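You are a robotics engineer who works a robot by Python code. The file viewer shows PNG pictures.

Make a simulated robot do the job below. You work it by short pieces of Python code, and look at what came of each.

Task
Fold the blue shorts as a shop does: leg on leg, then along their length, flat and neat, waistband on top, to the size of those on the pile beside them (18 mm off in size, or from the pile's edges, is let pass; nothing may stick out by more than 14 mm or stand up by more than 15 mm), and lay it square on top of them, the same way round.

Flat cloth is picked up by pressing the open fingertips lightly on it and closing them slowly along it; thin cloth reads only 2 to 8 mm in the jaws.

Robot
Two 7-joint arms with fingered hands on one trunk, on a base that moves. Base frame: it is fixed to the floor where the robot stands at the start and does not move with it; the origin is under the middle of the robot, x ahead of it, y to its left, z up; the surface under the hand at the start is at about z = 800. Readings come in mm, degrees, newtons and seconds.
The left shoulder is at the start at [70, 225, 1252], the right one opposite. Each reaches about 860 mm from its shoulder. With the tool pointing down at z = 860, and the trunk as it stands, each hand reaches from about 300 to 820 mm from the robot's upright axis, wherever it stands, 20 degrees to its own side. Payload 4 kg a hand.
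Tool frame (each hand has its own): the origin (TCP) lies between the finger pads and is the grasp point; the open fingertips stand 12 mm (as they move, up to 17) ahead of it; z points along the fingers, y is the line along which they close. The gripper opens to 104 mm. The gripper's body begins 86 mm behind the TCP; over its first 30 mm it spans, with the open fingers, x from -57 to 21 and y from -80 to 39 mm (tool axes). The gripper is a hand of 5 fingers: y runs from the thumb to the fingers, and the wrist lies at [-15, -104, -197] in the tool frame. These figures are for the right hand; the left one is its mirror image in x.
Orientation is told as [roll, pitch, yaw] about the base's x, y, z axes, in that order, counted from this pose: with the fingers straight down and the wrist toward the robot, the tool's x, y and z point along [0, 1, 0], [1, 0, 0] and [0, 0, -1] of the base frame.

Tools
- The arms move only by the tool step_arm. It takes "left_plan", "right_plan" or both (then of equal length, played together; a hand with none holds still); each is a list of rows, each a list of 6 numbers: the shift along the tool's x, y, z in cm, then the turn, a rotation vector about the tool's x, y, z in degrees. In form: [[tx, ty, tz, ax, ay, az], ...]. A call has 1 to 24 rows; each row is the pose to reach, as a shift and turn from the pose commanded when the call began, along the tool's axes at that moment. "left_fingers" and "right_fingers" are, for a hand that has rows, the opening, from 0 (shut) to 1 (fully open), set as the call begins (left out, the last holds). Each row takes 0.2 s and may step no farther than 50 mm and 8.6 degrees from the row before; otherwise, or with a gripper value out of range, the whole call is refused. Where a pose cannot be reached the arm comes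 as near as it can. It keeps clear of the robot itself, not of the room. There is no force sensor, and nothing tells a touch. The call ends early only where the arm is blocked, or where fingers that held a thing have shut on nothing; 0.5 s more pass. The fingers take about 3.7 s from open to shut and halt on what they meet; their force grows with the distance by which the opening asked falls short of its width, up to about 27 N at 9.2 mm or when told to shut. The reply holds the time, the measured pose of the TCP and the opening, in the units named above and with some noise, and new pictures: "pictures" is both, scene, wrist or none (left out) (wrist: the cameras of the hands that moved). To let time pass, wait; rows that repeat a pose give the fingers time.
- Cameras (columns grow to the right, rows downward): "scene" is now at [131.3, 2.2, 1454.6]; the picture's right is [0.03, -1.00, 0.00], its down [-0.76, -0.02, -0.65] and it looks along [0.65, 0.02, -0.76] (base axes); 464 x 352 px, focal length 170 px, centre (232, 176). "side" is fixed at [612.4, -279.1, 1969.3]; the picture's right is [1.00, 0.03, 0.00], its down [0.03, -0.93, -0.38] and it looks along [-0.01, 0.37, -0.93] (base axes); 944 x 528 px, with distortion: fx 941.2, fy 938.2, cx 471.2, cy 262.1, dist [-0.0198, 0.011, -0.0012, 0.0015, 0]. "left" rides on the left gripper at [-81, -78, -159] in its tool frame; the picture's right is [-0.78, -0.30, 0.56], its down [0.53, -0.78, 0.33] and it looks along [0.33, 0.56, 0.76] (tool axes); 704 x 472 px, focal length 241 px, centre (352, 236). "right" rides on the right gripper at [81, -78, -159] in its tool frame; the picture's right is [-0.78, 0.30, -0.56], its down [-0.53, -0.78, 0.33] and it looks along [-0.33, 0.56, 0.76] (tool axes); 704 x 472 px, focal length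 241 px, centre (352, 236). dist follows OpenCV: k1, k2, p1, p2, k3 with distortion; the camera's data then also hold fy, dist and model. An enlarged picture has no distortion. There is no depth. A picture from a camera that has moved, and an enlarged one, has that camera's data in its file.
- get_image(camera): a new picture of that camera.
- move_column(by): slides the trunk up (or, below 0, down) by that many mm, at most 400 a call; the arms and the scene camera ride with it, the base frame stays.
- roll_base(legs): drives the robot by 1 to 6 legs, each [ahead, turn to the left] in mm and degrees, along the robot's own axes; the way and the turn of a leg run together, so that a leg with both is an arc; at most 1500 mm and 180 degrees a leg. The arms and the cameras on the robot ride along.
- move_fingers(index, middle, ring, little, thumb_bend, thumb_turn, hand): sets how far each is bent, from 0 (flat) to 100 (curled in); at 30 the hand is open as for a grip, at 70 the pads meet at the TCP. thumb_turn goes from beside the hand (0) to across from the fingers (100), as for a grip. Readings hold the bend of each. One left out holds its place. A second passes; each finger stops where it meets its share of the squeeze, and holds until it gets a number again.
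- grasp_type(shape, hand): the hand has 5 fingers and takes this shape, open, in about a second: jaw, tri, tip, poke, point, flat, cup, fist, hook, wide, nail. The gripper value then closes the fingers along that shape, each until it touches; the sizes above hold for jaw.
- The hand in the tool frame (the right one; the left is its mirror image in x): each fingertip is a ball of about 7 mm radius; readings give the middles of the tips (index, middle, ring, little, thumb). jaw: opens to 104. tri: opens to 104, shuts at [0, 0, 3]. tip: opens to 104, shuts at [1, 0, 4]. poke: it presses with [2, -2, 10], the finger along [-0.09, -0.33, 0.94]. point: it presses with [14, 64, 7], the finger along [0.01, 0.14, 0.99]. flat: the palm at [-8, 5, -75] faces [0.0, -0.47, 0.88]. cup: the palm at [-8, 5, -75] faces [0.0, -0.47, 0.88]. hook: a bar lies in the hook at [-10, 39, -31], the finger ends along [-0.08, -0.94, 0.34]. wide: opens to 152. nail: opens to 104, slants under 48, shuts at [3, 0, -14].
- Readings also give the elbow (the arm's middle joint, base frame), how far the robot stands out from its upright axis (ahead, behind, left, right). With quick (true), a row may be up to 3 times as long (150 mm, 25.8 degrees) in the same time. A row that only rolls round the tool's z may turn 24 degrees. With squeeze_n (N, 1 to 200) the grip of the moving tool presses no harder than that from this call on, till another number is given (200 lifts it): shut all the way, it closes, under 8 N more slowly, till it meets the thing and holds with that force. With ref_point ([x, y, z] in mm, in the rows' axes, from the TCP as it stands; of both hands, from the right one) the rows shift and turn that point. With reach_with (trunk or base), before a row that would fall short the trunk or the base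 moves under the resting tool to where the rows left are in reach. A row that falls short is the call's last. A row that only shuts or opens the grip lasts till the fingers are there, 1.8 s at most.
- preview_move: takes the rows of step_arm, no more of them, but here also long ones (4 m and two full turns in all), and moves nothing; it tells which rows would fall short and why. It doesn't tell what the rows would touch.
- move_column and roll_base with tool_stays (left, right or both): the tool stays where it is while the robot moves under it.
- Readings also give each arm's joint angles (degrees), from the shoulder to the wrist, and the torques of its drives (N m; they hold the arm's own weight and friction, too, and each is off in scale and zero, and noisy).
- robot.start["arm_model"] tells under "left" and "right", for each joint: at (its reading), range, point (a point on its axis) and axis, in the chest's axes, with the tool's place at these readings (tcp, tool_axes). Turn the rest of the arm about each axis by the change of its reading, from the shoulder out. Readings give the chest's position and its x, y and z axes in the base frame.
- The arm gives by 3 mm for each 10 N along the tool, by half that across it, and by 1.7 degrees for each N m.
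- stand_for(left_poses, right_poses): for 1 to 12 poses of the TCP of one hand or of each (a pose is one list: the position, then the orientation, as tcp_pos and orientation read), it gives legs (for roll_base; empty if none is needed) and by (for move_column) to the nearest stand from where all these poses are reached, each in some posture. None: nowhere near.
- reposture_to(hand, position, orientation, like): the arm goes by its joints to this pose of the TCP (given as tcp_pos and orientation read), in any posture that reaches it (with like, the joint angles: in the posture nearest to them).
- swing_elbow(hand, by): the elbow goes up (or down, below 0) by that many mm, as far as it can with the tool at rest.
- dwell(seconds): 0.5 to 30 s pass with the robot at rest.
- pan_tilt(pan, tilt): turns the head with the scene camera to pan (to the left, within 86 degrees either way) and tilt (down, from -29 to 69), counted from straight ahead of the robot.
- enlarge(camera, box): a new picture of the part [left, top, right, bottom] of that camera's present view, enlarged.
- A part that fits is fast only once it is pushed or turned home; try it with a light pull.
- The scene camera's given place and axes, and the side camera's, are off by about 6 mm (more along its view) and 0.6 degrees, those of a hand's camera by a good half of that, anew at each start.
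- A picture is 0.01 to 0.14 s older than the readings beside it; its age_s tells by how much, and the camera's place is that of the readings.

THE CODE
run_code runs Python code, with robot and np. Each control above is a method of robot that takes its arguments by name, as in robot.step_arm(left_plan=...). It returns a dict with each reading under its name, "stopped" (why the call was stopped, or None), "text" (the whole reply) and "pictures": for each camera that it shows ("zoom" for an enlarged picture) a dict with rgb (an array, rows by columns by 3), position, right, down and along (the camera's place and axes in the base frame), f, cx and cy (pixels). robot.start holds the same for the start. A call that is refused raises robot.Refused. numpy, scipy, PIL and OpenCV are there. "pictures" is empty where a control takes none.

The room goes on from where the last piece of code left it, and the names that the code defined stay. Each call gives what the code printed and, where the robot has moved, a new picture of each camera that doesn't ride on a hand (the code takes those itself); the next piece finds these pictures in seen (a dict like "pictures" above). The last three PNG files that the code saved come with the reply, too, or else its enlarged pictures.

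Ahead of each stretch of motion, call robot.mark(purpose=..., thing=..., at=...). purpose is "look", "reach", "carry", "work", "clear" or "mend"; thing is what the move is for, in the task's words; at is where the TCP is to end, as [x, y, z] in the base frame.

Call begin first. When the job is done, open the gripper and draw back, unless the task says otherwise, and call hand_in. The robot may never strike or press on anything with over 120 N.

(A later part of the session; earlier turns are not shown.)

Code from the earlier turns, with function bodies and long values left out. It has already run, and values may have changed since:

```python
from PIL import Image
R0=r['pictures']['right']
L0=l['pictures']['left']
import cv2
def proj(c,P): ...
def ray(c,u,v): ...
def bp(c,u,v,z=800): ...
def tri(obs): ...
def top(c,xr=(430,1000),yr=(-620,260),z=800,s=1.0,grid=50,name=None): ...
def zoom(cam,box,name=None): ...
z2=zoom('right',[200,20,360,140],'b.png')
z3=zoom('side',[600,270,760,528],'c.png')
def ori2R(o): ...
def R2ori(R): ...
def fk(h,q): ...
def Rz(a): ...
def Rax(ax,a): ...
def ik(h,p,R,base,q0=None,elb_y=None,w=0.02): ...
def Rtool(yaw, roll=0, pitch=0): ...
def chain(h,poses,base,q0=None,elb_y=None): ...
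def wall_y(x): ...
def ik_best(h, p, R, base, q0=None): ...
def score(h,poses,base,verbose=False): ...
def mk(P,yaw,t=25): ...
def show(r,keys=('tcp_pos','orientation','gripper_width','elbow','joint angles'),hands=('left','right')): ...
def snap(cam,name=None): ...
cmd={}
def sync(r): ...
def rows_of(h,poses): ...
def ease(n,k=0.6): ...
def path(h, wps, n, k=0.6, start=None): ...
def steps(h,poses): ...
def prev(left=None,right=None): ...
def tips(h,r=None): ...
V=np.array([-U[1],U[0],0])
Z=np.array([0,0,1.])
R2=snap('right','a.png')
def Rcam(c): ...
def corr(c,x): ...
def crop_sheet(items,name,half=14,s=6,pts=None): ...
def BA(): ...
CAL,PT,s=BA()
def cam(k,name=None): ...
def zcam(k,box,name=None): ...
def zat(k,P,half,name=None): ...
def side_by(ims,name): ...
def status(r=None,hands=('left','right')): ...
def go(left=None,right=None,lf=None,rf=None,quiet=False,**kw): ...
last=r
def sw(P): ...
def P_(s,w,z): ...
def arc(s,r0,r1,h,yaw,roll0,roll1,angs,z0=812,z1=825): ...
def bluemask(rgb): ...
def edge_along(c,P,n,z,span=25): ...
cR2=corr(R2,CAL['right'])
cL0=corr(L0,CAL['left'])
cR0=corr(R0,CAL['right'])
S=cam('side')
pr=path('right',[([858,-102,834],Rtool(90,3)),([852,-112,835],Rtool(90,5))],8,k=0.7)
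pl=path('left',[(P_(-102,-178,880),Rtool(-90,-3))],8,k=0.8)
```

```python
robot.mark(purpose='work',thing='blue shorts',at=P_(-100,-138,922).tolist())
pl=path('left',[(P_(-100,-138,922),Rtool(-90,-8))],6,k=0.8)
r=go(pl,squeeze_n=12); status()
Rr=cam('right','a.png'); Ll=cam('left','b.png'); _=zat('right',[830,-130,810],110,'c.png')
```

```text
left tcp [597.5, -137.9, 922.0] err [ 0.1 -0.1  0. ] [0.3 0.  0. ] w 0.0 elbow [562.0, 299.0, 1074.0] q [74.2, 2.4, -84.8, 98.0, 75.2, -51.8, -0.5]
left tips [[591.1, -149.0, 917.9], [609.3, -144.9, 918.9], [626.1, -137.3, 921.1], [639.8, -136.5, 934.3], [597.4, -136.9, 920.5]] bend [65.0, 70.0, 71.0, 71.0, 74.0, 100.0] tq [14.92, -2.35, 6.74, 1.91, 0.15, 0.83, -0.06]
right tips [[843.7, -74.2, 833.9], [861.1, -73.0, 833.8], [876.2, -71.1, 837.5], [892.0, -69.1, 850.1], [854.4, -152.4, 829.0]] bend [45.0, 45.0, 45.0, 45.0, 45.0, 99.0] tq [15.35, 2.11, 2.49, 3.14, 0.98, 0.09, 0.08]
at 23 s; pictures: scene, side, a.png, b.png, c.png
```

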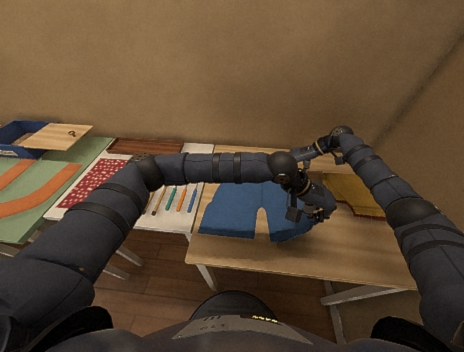

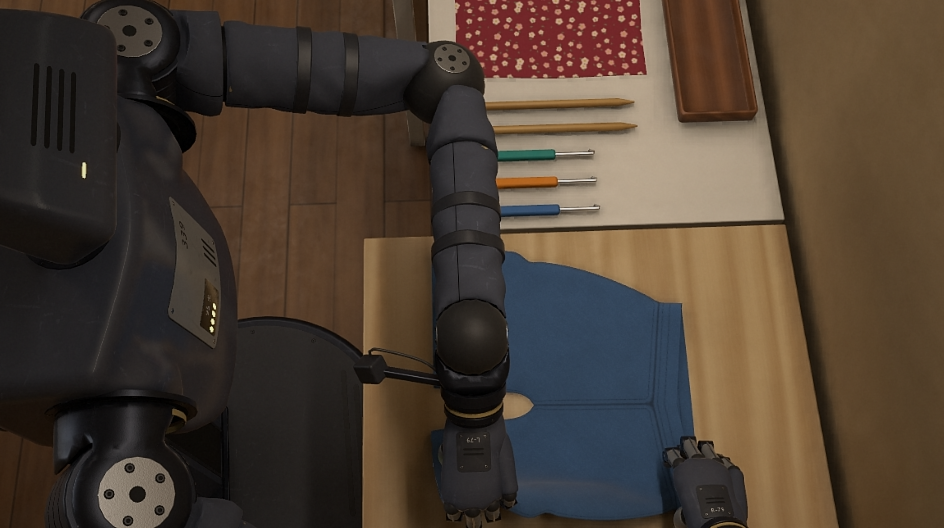

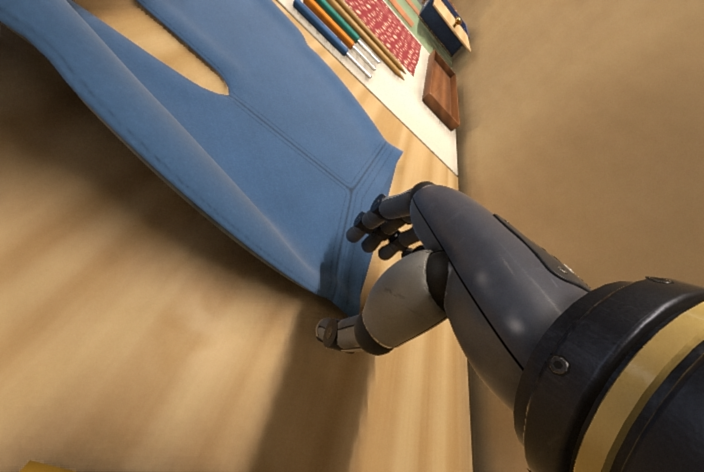

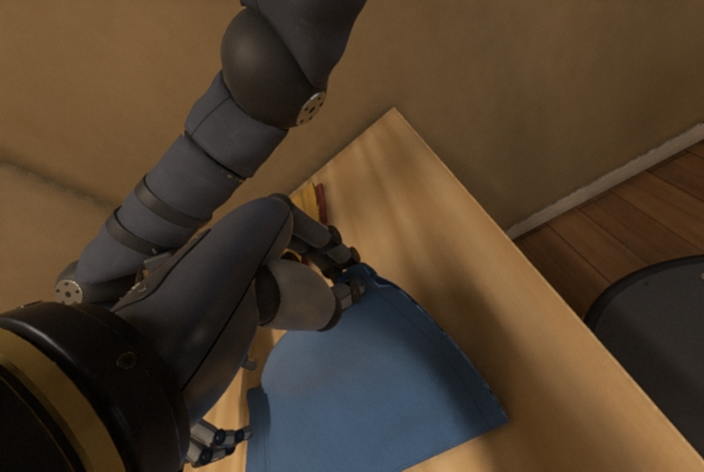

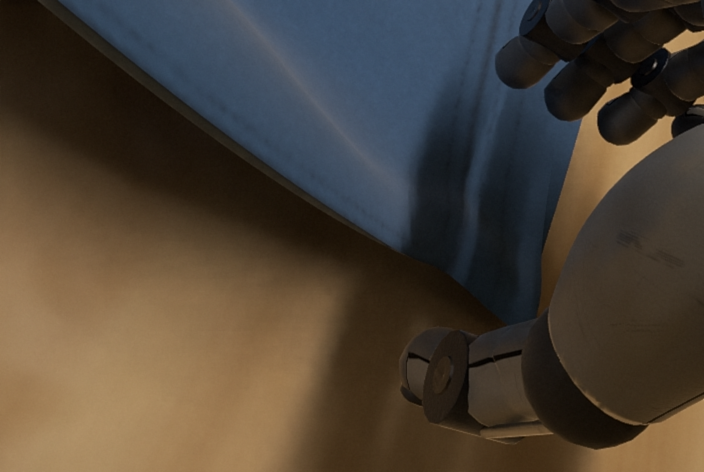

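```python
S=cam('side')
zs=zcam('side',[500,430,720,528],'a.png')
mS=bluemask(S['rgb']); mR=bluemask(Rr['rgb'])
def samp(m,uv):
    uv=np.asarray(uv,np.float32).reshape(1,-1,2)-0.5
    return cv2.remap(m.astype(np.float32),uv[...,0],uv[...,1],cv2.INTER_LINEAR)[0]
for u in range(560,672,12):
    col=mS[490:528,u]; i=np.where(col>0.03)[0]
    v=490+i[-1]+1
    zs_=np.arange(795,920,0.5); Q=np.array([bp(S,u+.5,v,z) for z in zs_])
    m=samp(mR,proj(Rr,Q)); j=np.where(np.diff((m>0.03).astype(int))!=0)[0]
    print(u,v,[Q[k].round(1).tolist() for k in j])
_=zat('left',cmd['left'][0],60,'b.png'); print(last['left_fingertips'])
```

```text
560 516 [[707.0, -146.8, 885.0], [704.5, -150.5, 914.5]]
572 518 [[721.0, -148.1, 880.5]]
584 519 [[735.3, -147.9, 873.0]]
596 520 [[749.6, -148.0, 868.0]]
608 520 [[764.2, -146.7, 861.0]]
620 520 [[779.0, -145.6, 854.5]]
632 518 [[794.7, -141.5, 843.5]]
644 517 [[810.0, -139.1, 836.5]]
656 515 [[825.7, -135.3, 828.0], [810.3, -145.8, 911.0]]
668 511 [[842.7, -128.6, 815.5], [825.1, -140.2, 904.0]]
[[-7.1, 10.0, 5.5], [11.3, 7.3, 4.1], [28.6, 1.2, 1.1], [42.3, 3.0, -12.0], [0.0, -1.2, 1.4]]
at 23 s; pictures: a.png, b.png
```

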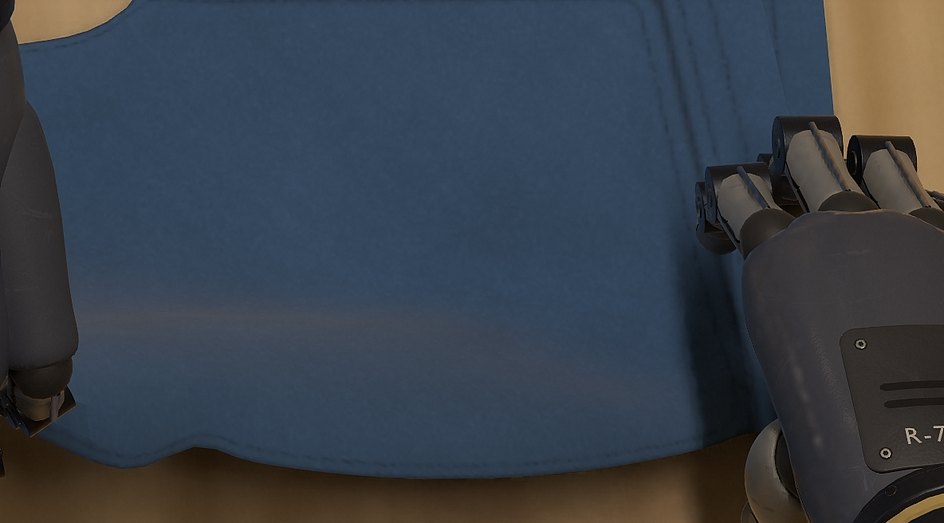

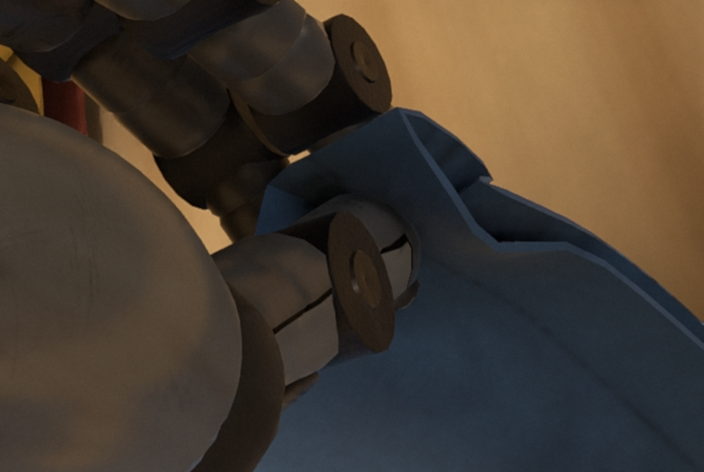

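```python
robot.mark(purpose='mend',thing='blue shorts',at=[836,-102,814])
pr=path('right',[([836,-115,818],Rtool(90,5))],4,k=1)
r=go(right=pr)
pr=path('right',[([835.5,-102,814.5],Rtool(90,4))],12,k=0)
r=go(right=pr,rf=0,squeeze_n=8); status(); print(last['right_fingertips'])
Rr=cam('right','a.png'); _=zat('right',cmd['right'][0],80,'c.png')
```

```text
right tcp [836.3, -115.7, 817.3] err [ 0.3 -0.7 -0.7] [-0.1  0.2 -0.2] w 64.8 elbow [564.0, -332.0, 1009.0] q [53.4, 35.7, -46.3, 60.5, 95.6, -79.6, -75.7]
right tcp [835.3, -102.4, 815.5] err [-0.2 -0.4  1. ] [ 0.   0.  -0.2] w 0.0 elbow [566.0, -326.0, 1007.0] q [53.6, 34.6, -47.1, 61.5, 94.1, -78.7, -73.8]
left tips [[591.3, -149.2, 917.7], [609.5, -145.1, 918.7], [626.3, -137.5, 920.8], [640.0, -136.6, 934.0], [597.6, -137.1, 920.1]] bend [65.0, 70.0, 71.0, 71.0, 74.0, 100.0] tq [14.73, -2.06, 6.77, 2.23, 0.13, 0.92, 0.0]
right tips [[828.4, -101.0, 811.2], [846.8, -97.3, 810.5], [862.6, -100.7, 815.1], [878.1, -97.9, 827.3], [837.5, -114.3, 809.8]] bend [70.0, 70.0, 72.0, 72.0, 70.0, 100.0] tq [13.77, 2.84, 2.02, 2.46, 0.32, 0.17, 0.05]
[[6.8, 1.5, 4.4], [-11.8, 4.0, 5.3], [-27.4, 0.0, 0.4], [-43.0, 2.6, -11.6], [-1.4, -12.4, 4.8]]
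at 27 s; pictures: scene, side, a.png, c.png
```

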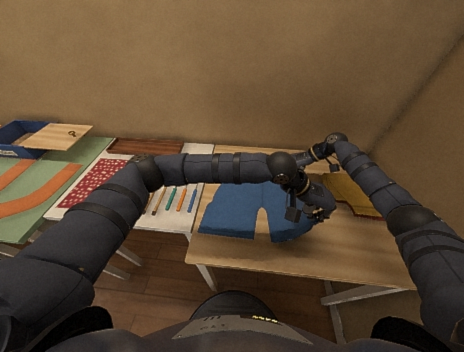

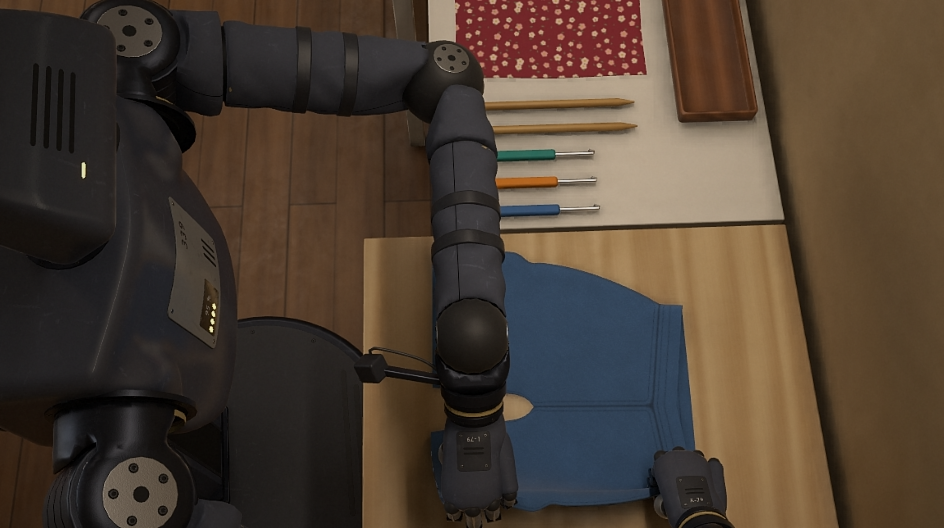

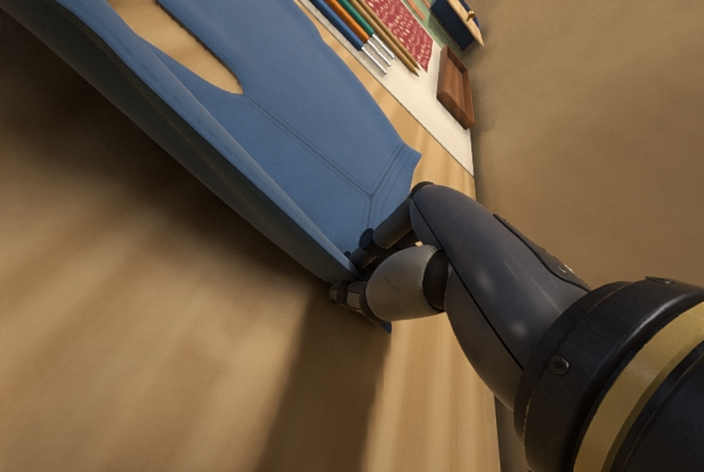

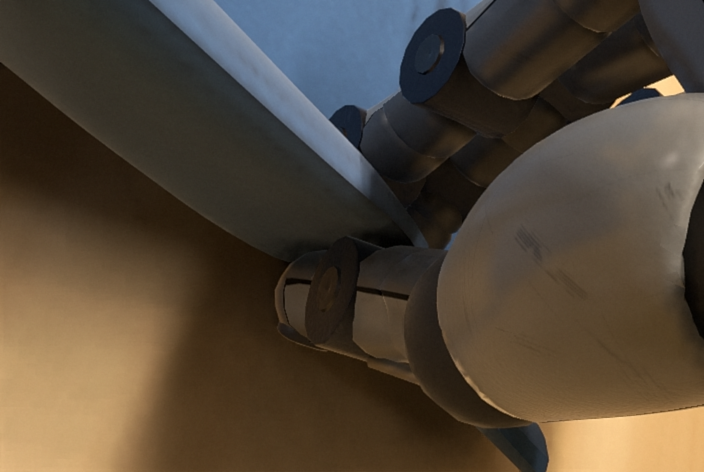

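```python
S=cam('side'); zs=zcam('side',[500,280,720,440],'a.png')
for n,uv,z in (('crotch',(533.5,406),803.6),('junc',(651,405),803.8),('waistL',(681.5,305),813)): print(n,sw(bp(S,*uv,z)))
print(sw(cmd['left'][0]),sw(cmd['right'][0]))
wc=-11
def armarc(s0,s1,r0,r1,a0,a1,yaw,roll0,roll1,n,zc=808,k=0.5,wc=-11):
    out=[]
    for t in ease(n,k):
        a=np.radians(a0+(a1-a0)*t); r=r0+(r1-r0)*min(1,t*2)
        out.append((P_(s0+(s1-s0)*t,wc-r*np.cos(a),zc+r*np.sin(a)),Rtool(yaw,roll0+(roll1-roll0)*t)))
    return out
n=16
pl=armarc(-100,-102,171,170,42,115,-90,-8,-20,n)
pr=[]
for t in ease(n,0.5):
    a=np.radians(4+111*(1-(1-t)**1.35)); rr=107-7*min(1,t*3)
    pr.append((P_(140+6*t,wc-rr*np.cos(a),808+rr*np.sin(a)),Rtool(90,4-20*t)))
prev(pl,pr)
```

```text
crotch [-7.9 -7.8]
junc [140.5 -12. ]
waistL [192.7 117.3]
[-100. -138.] [ 140. -118.]
L steps (np.float64(17.3), np.float64(1.0))
R steps (np.float64(17.3), np.float64(1.6))
every row is in reach
left fingertips at the last pose, as now bent (base frame): [[576.0, 49.0, 961.0], [593.0, 53.0, 961.0], [610.0, 61.0, 962.0], [624.0, 64.0, 974.0], [582.0, 61.0, 961.0]]
right fingertips at the last pose, as now bent (base frame): [[823.0, 48.0, 894.0], [842.0, 50.0, 893.0], [859.0, 49.0, 898.0], [874.0, 55.0, 910.0], [832.0, 35.0, 897.0]]
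at 27 s; pictures: scene, side, a.png
```

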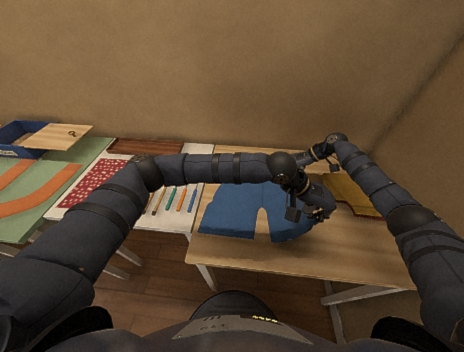

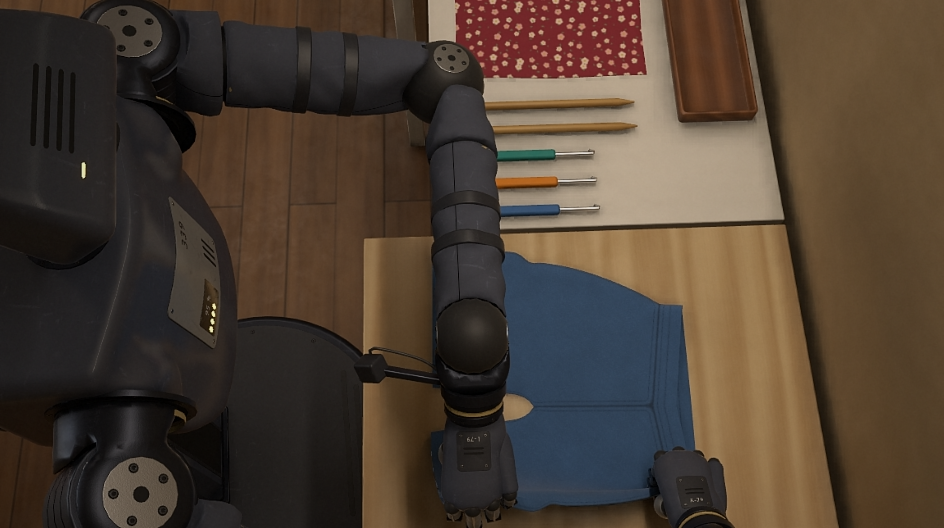

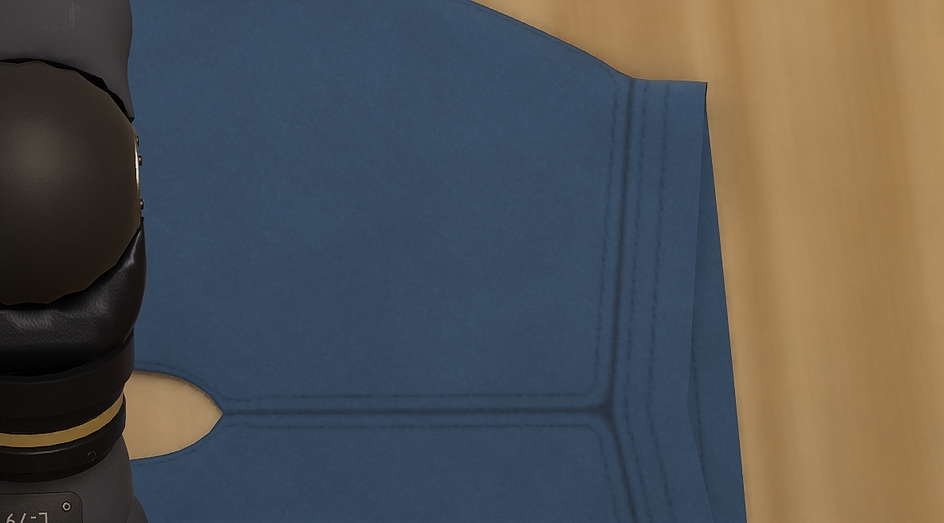

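```python
F1=P_(-7.9,-7.8,0); a1=np.radians(2.2); U1=np.array([np.cos(a1),np.sin(a1),0]); V1=np.array([-U1[1],U1[0],0])
def Q_(s,w,z): return F1+U1*s+V1*w+Z*z
def sw1(P): d=np.array(P,float)-F1; return np.array([d@U1,d@V1,P[2]])
l0=sw1(cmd['left'][0]); r0=sw1(cmd['right'][0]); print(l0,r0)
n=16; pl=[];pr=[]
aL0=np.degrees(np.arctan2(l0[2]-808,-l0[1])); rL0=np.hypot(l0[2]-808,l0[1])
for t in ease(n,0.5):
    a=np.radians(aL0+(120-aL0)*t); rr=rL0+(178-rL0)*t
    pl.append((Q_(l0[0]+(-101-l0[0])*min(1,1.5*t),-rr*np.cos(a),808+rr*np.sin(a)),Rtool(-90,-8-14*t)))
    a=np.radians(4+116*(1-(1-t)**1.35)); rr=-r0[1]-6*min(1,t*3)
    pr.append((Q_(r0[0]-1*t,-rr*np.cos(a),808+rr*np.sin(a)),Rtool(90,4-22*t)))
print([round(np.linalg.norm(a[0]-b[0])) for a,b in zip(pl,pr)])
robot.mark(purpose='work',thing='blue shorts',at=pr[-1][0].tolist())
r=go(pl,pr); status()
Rr=cam('right','a.png'); Ll=cam('left','b.png')
```

```text
[ -88.4 -132.7  922. ] [ 150.9 -106.1  814.5]
[262, 261, 260, 259, 259, 259, 259, 260, 261, 263, 263, 263, 263, 263, 263, 263]
left tcp [575.7, 83.1, 962.0] err [-0.6 -0.2 -0.2] [-0.   0.1  0.2] w 0.0 elbow [422.0, 518.0, 1056.0] q [61.7, 47.5, -68.3, 123.7, 101.7, -46.9, -31.9]
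right tcp [828.3, 53.9, 894.7] err [-0.2 -0.   0. ] [ 0.  -0.2  0.1] w 0.0 elbow [627.0, -201.0, 1070.0] q [71.9, 13.6, -62.6, 60.4, 76.3, -86.4, -44.8]
left tips [[569.4, 71.3, 960.7], [587.7, 75.6, 960.2], [604.3, 83.6, 961.4], [617.8, 87.7, 974.2], [575.7, 83.7, 960.3]] bend [66.0, 69.0, 71.0, 71.0, 74.0, 100.0] tq [12.54, 1.42, 5.5, 2.14, 0.46, 0.73, 0.08]
right tips [[820.7, 54.9, 890.3], [838.9, 56.7, 888.9], [855.6, 55.6, 894.4], [870.8, 62.8, 905.1], [829.4, 41.3, 892.8]] bend [70.0, 70.0, 72.0, 72.0, 70.0, 100.0] tq [16.95, -1.76, 2.82, 2.64, 0.18, 0.33, 0.03]
at 31 s; pictures: scene, side, a.png, b.png
```

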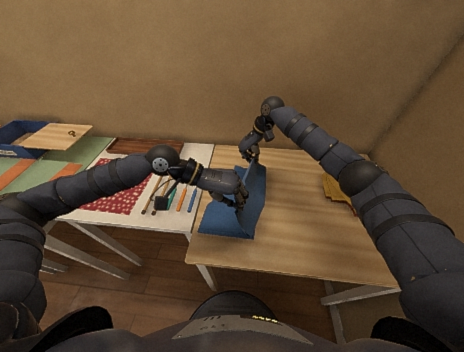

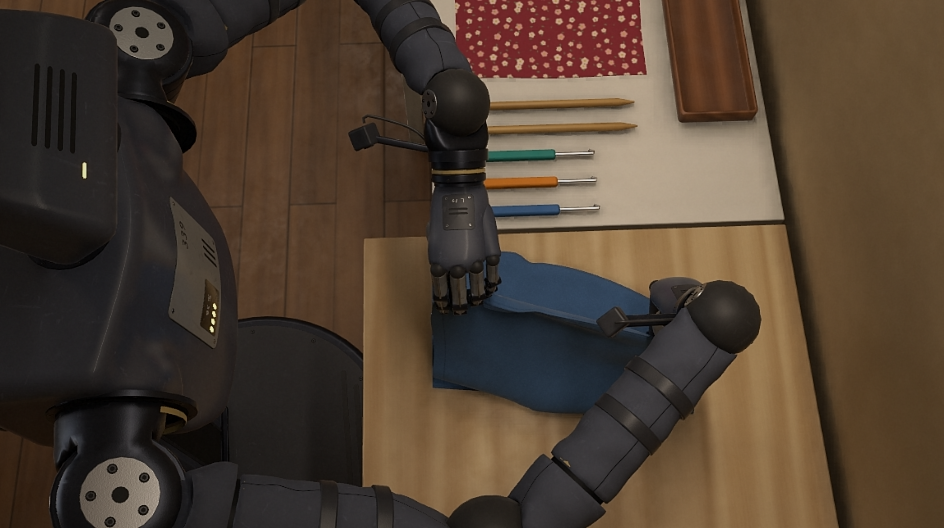

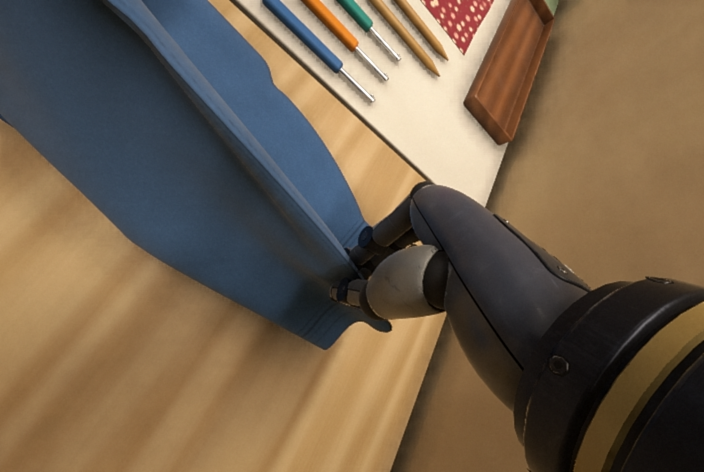

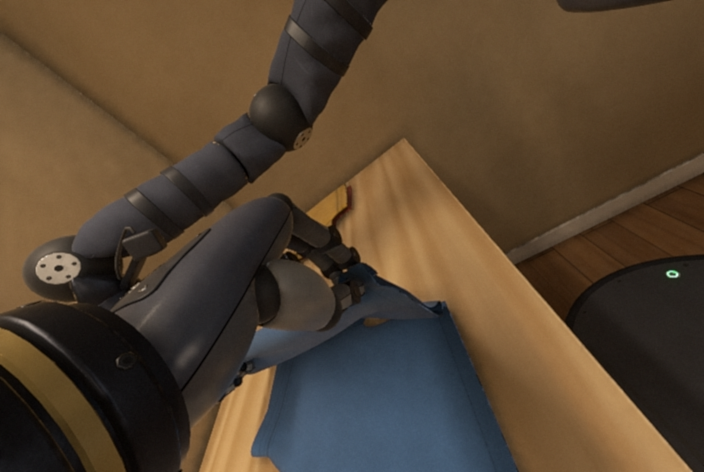

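```python
n=11; pl=[];pr=[]
for t in ease(n,0.8):
    a=np.radians(120+(173-120)*t); rr=178+(192-178)*t
    pl.append((Q_(-101-1*t,-rr*np.cos(a),808+rr*np.sin(a)),Rtool(-90,-22-10*t)))
    a=np.radians(120+(167-120)*t); rr=100+7*t
    pr.append((Q_(150,-rr*np.cos(a),808+rr*np.sin(a)),Rtool(90,-18-10*t)))
print(pl[-1][0],pr[-1][0])
robot.mark(purpose='work',thing='blue shorts',at=pr[-1][0].tolist())
r=go(pl,pr); status()
Rr=cam('right','a.png'); Ll=cam('left','b.png'); S=cam('side'); top(S,xr=(500,920),yr=(-80,280),z=810,s=2,grid=20,name='c.png')
```

```text
[571.4 184.7 831.4] [826.5 108.1 832.1]
left tcp [571.1, 184.0, 831.6] err [-0.3 -0.7  0.2] [ 0.  -0.1  0.1] w 0.0 elbow [318.0, 543.0, 1008.0] q [33.2, 57.9, -58.9, 107.7, 128.7, -49.1, -85.2]
right tcp [826.2, 108.6, 832.0] err [-0.3  0.5 -0.1] [ 0.1 -0.1 -0.2] w 0.0 elbow [620.0, -108.0, 1075.0] q [73.8, -2.3, -73.6, 39.2, 73.3, -81.4, -46.3]
left tips [[563.6, 172.2, 832.3], [583.1, 176.3, 831.3], [599.6, 184.0, 831.9], [613.0, 190.6, 843.4], [570.6, 184.7, 830.3]] bend [66.0, 69.0, 71.0, 71.0, 73.0, 100.0] tq [8.91, 6.62, 4.5, 4.23, 0.79, -0.18, 0.07]
right tips [[818.7, 108.9, 827.4], [837.2, 109.6, 827.4], [853.6, 110.2, 831.7], [868.6, 119.0, 841.1], [827.2, 95.9, 832.3]] bend [69.0, 70.0, 72.0, 72.0, 70.0, 100.0] tq [17.63, -2.23, 1.81, 2.02, -0.39, 0.21, 0.04]
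at 33 s; pictures: scene, side, a.png, b.png, c.png
```

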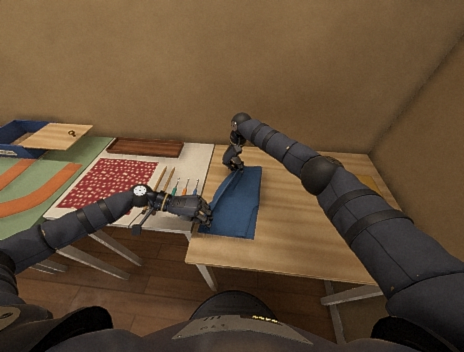

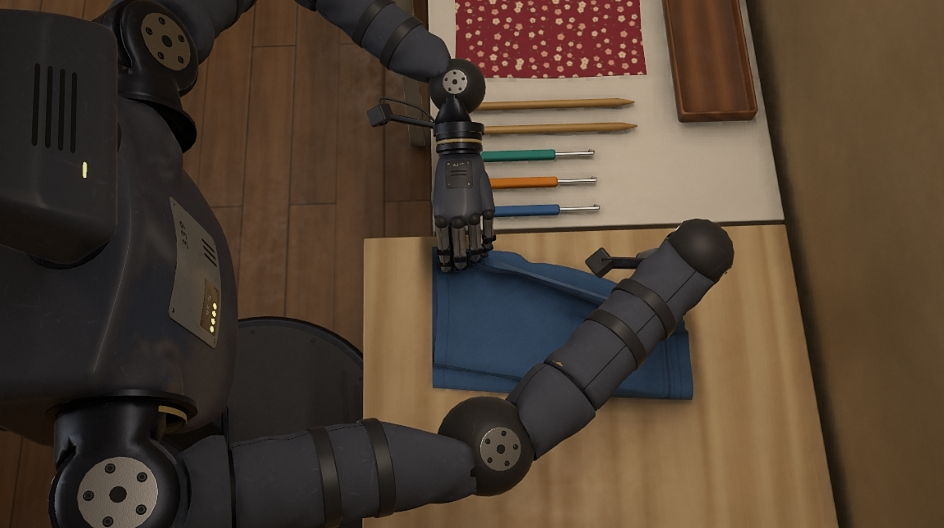

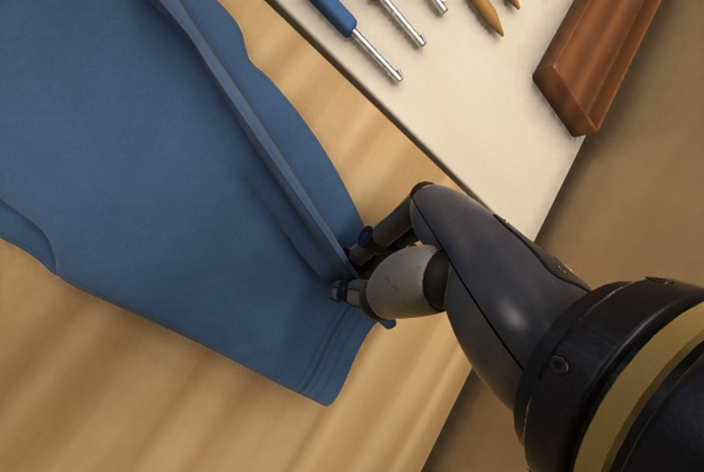

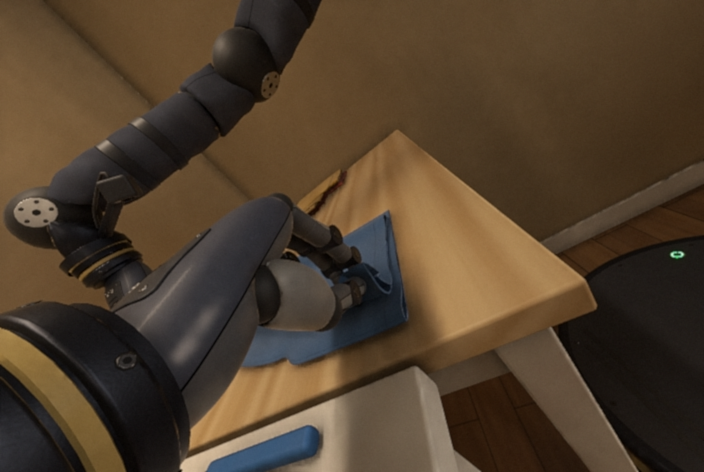

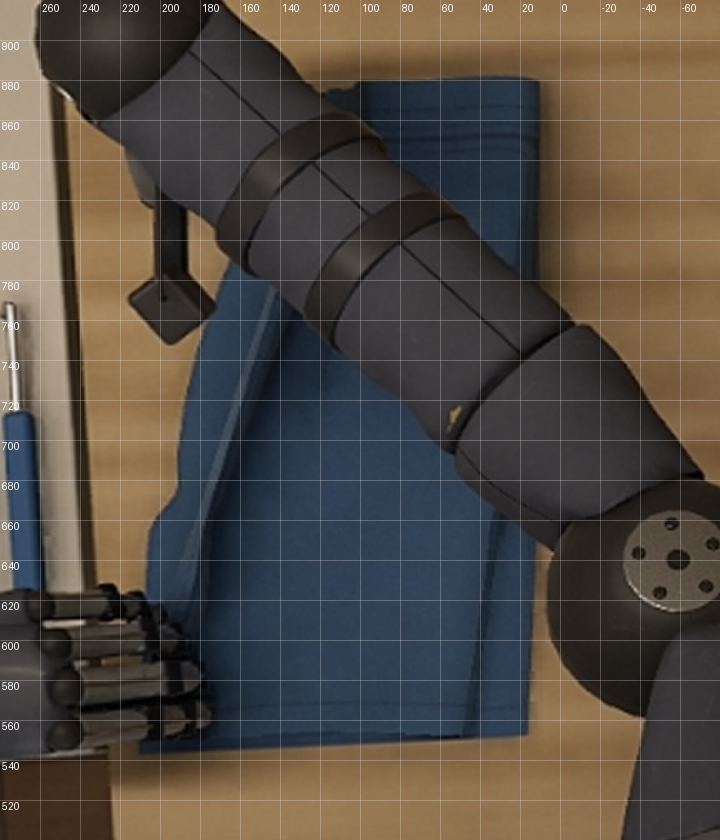

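```python
za=zcam('left',[320,190,440,340],'a.png')
zb=zcam('side',[420,235,580,405],'b.png')
zc=zcam('scene',[185,150,285,250],'c.png')
```

```text
at 33 s; pictures: a.png, b.png, c.png
```

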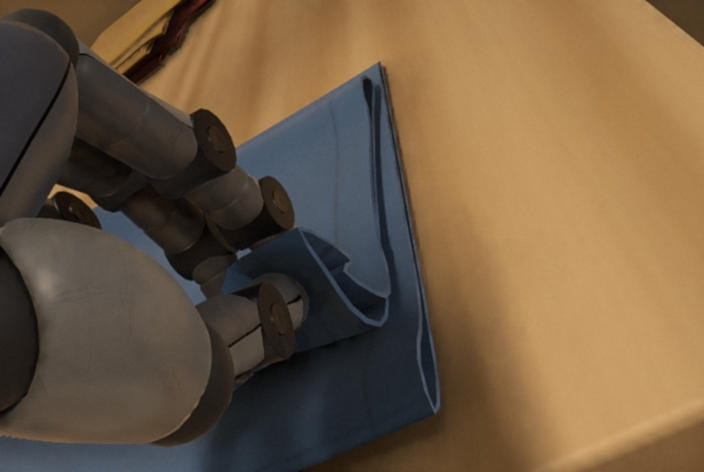

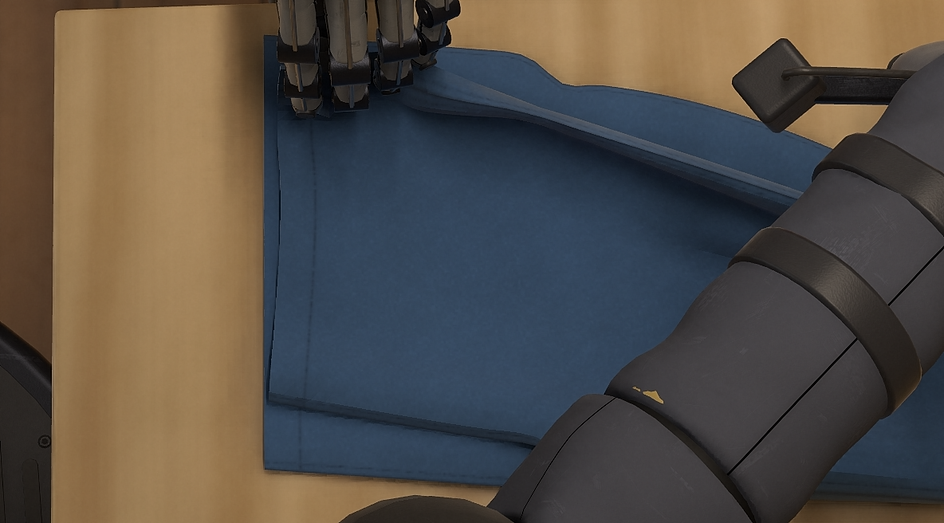

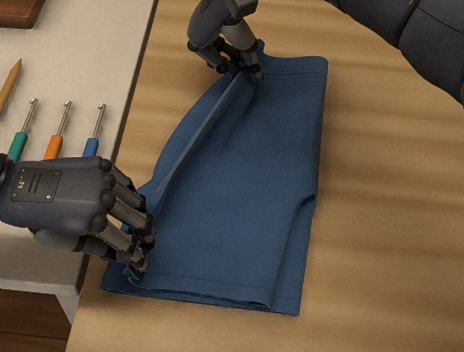

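```python
print('top inner corner',tri([(za,369,77),(zb,268,402),(zc,269,308)]))
print('bottom inner',tri([(za,381,62),(zb,263,469),(zc,299,316)]))
print('bottom outer',tri([(za,437,412),(zb,264,35),(zc,99,290)]))
def bpx(c,u,v,x):
    d=ray(c,u,v); return c['position']+d*(x-c['position'][0])/d[0]
for uv in [(303,228),(320,262),(350,300),(370,322),(383,322),(390,295),(382,240),(378,150)]:
    print(uv,bpx(za,*uv,548),bpx(za,*uv,553))
```

```text
top inner corner (array([552.8,  45.8, 809.6]), [array([ 4.4, -1.4]), array([ 1.3, -0.9]), array([ 0.4, -1.4])])
bottom inner (array([552.1,  17.9, 801.8]), [array([ 2.6, -2.4]), array([2.4, 2.1]), array([-1.1, -0.8])])
bottom outer (array([542.8, 212.7, 805.7]), [array([ 2.8, -1. ]), array([0.3, 0.8]), array([-0.3, -0.7])])
(303, 228) [548.  191.4 848.2] [553.  181.6 842.6]
(320, 262) [548.  196.4 841.7] [553.  187.  835.7]
(350, 300) [548.  198.3 830.7] [553.  189.1 823.9]
(370, 322) [548.  198.6 823.2] [553.  189.4 815.8]
(383, 322) [548.  194.1 818. ] [553.  184.5 810.2]
(390, 295) [548.  181.7 814.3] [553.  171.3 806.3]
(382, 240) [548.  162.6 816.7] [553.  150.8 808.8]
(378, 150) [548.  116.7 816.5] [553.  101.5 808.6]
at 33 s; pictures: none, as the robot has not moved
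```

```python
za2=zcam('left',[365,200,405,240],'a.png')
zb2=zcam('side',[425,350,525,400],'b.png')
zc2=zcam('scene',[228,200,268,245],'c.png')
from PIL import ImageEnhance
for n,c in (('a.png',za2),('b.png',zb2),('c.png',zc2)):
    im=np.clip((c['rgb']/255.)**0.7*300,0,255).astype(np.uint8); Image.fromarray(im).resize((im.shape[1]*3//2,im.shape[0]*3//2)).save(n)
```

```text
at 33 s; pictures: a.png, b.png, c.png
```

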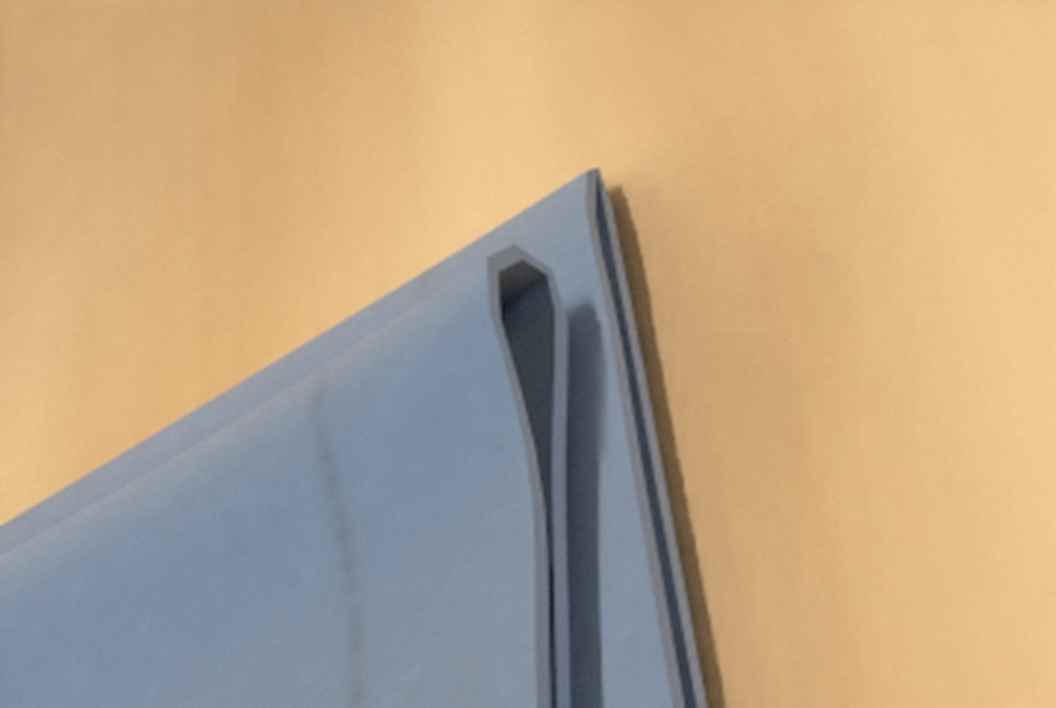

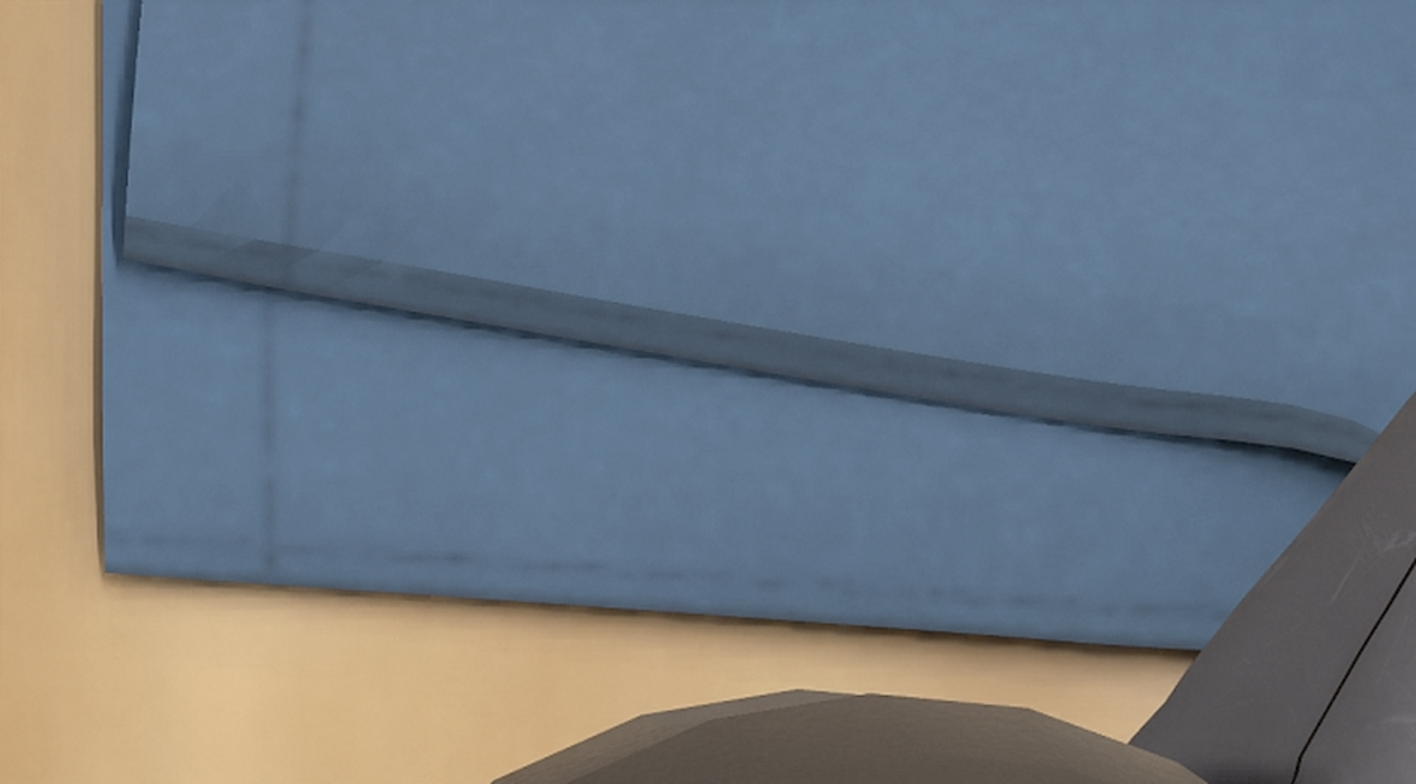

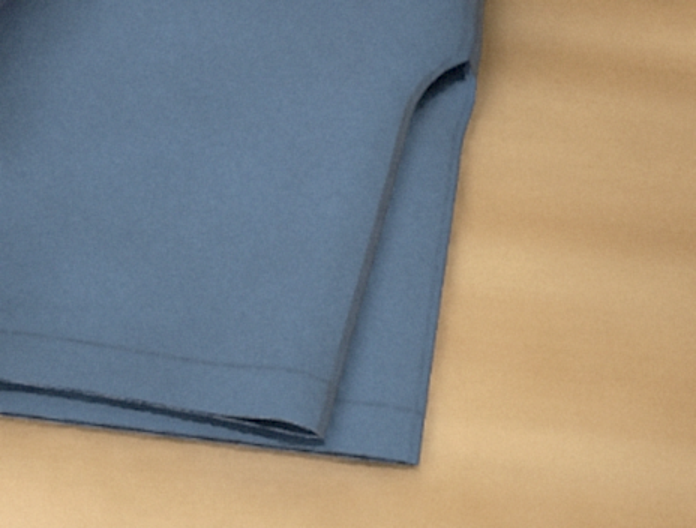

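```python
def pol(s,r,a): a=np.radians(a); return Q_(s,-r*np.cos(a),808+r*np.sin(a))
robot.mark(purpose='mend',thing='blue shorts',at=pol(150,92,130).tolist())
pl=path('left',[(pol(-102,180,152),Rtool(-90,-32)),(pol(-102,165,132),Rtool(-90,-32))],9,k=0.8)
pr=path('right',[(pol(150,100,148),Rtool(90,-28)),(pol(150,92,130),Rtool(90,-28))],9,k=0.8)
r=go(pl,pr)
Rr=cam('right','a.png'); Ll=cam('left','b.png'); zc=zcam('scene',[185,150,285,250],'c.png')
```

```text
left tcp [574.4, 104.2, 930.8] err [-0.1 -0.4  0.2] [ 0.1 -0.1  0.1] w 0.0 elbow [374.0, 533.0, 1028.0] q [48.9, 52.9, -64.3, 120.4, 116.2, -41.4, -56.0]
right tcp [828.7, 62.8, 878.3] err [ 0.4 -0.2 -0.2] [ 0.1 -0.1 -0.3] w 0.0 elbow [634.0, -166.0, 1097.0] q [77.7, 8.0, -76.2, 52.6, 79.2, -85.2, -42.6]
at 36 s; pictures: scene, side, a.png, b.png, c.png
```

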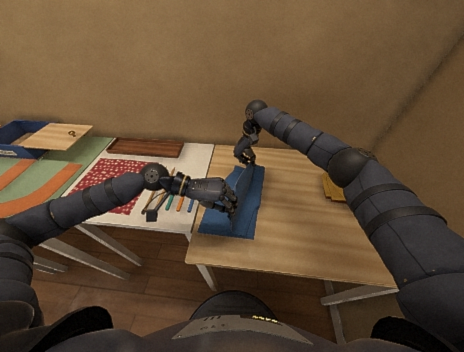

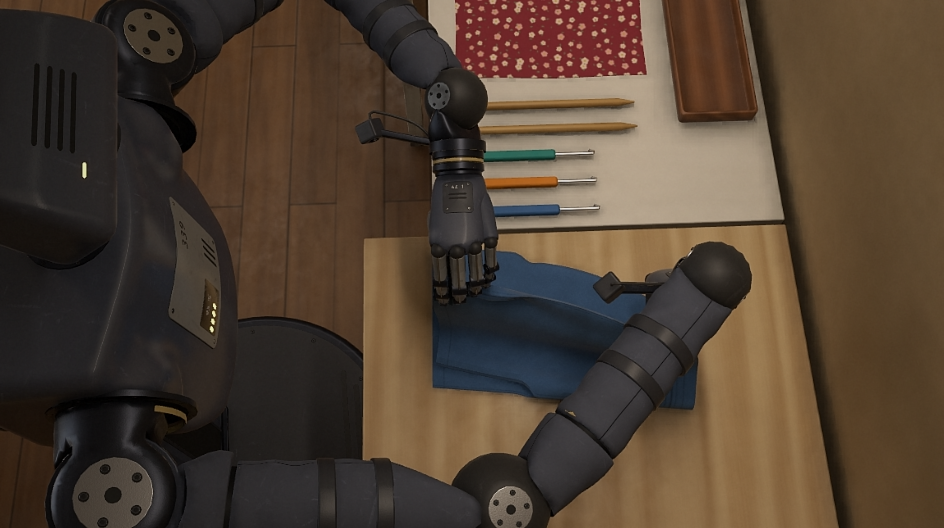

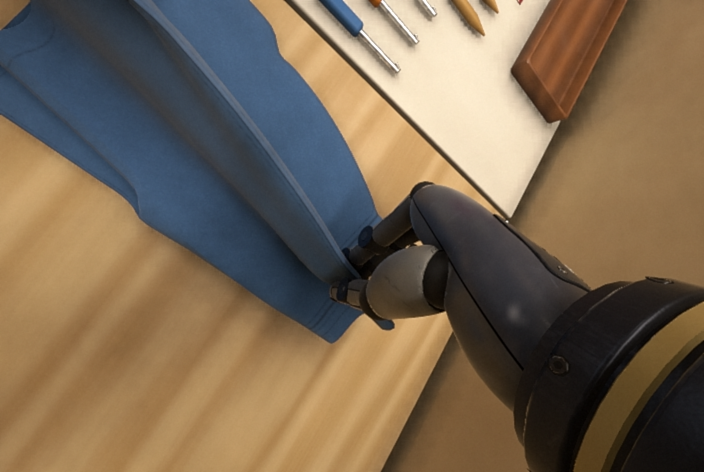

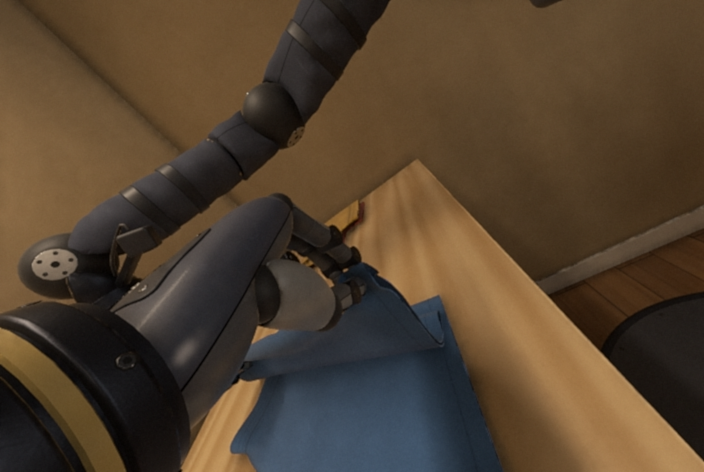

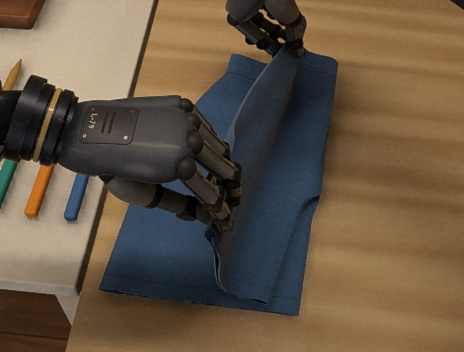

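```python
robot.mark(purpose='mend',thing='blue shorts',at=Q_(-103,42,980).tolist())
pl=path('left',[(Q_(-103,75,965),Rtool(-90,-26)),(Q_(-103,42,980),Rtool(-90,-20))],8,k=0.9)
pr=path('right',[(pol(150,96,110),Rtool(90,-20))],8,k=0.9)
r=go(pl,pr)
Ll=cam('left','b.png'); zc=zcam('scene',[200,150,300,250],'c.png'); zb=zcam('side',[420,290,620,430],'a.png')
```

```text
left tcp [576.4, 35.7, 979.7] err [ 0.3 -0.5 -0.3] [0.1 0.1 0.1] w 0.0 elbow [469.0, 486.0, 1075.0] q [70.0, 39.0, -74.0, 123.0, 94.6, -45.9, -18.9]
right tcp [829.7, 37.0, 898.2] err [ 0.4  0.2 -0. ] [-0.2  0.2 -0.1] w 0.0 elbow [632.0, -215.0, 1093.0] q [76.3, 16.4, -71.2, 60.8, 83.1, -84.2, -44.1]
at 38 s; pictures: scene, side, b.png, c.png, a.png
```

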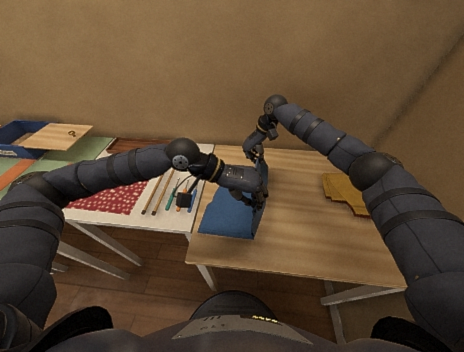

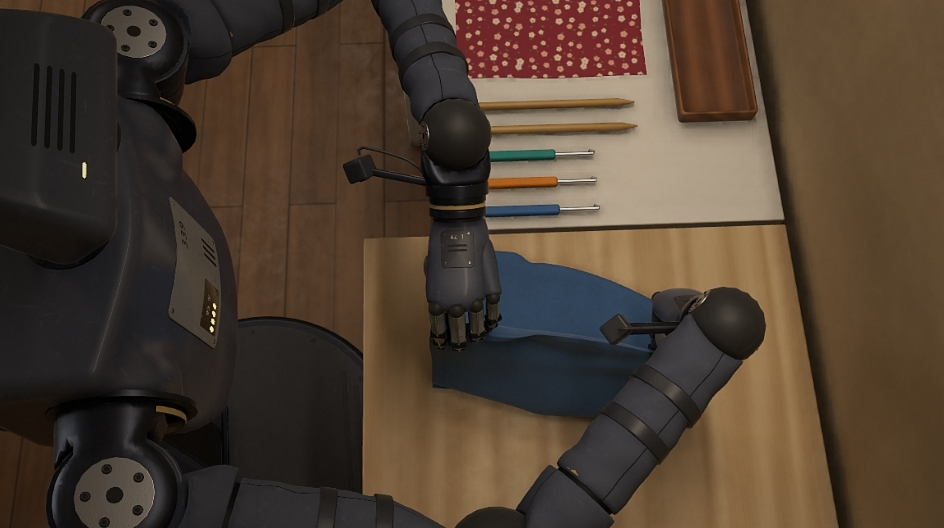

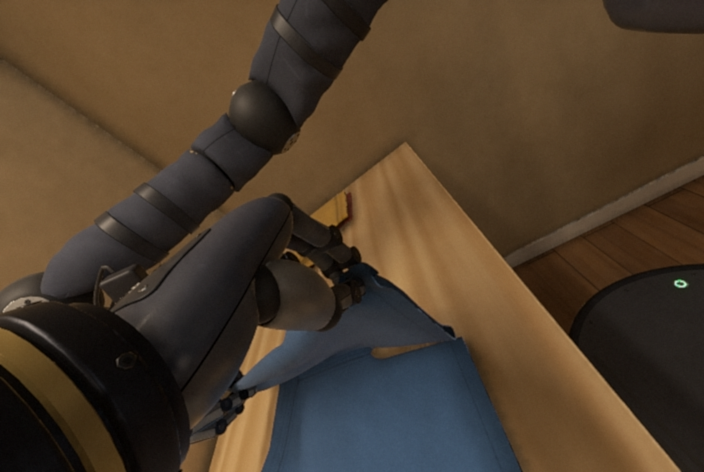

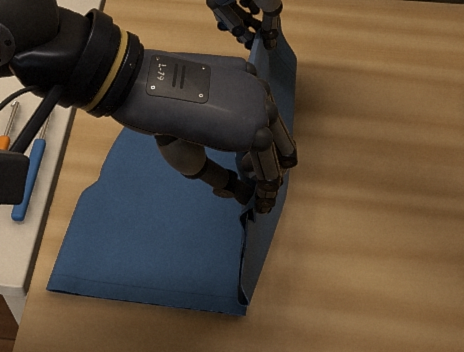

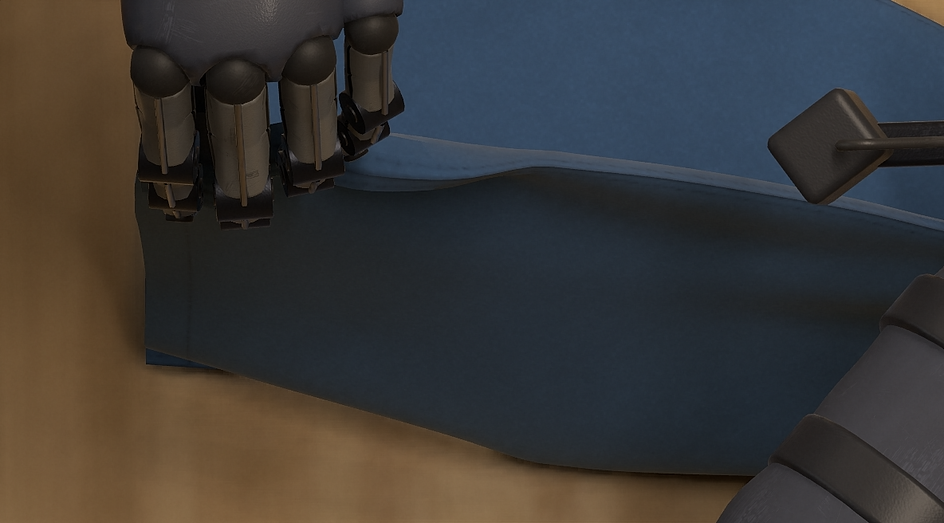

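```python
za=zcam('left',[410,295,490,365],'a.png')
p,e=tri([(zb,146,348),(zc,244,304)]); print(p,e,sw1(p))
zp3=zoom('scene',[312,160,382,225],'b.png')
top(corr(zp3,CAL['scene']),xr=(660,940),yr=(-520,-200),z=825,s=2.5,grid=20,name='c.png')
```

```text
[553.4  19.8 824. ] [array([ 2.5, -3. ]), array([1.1, 1.1])] [-126.3   26.5  824. ]
at 38 s; pictures: a.png, b.png, c.png
```

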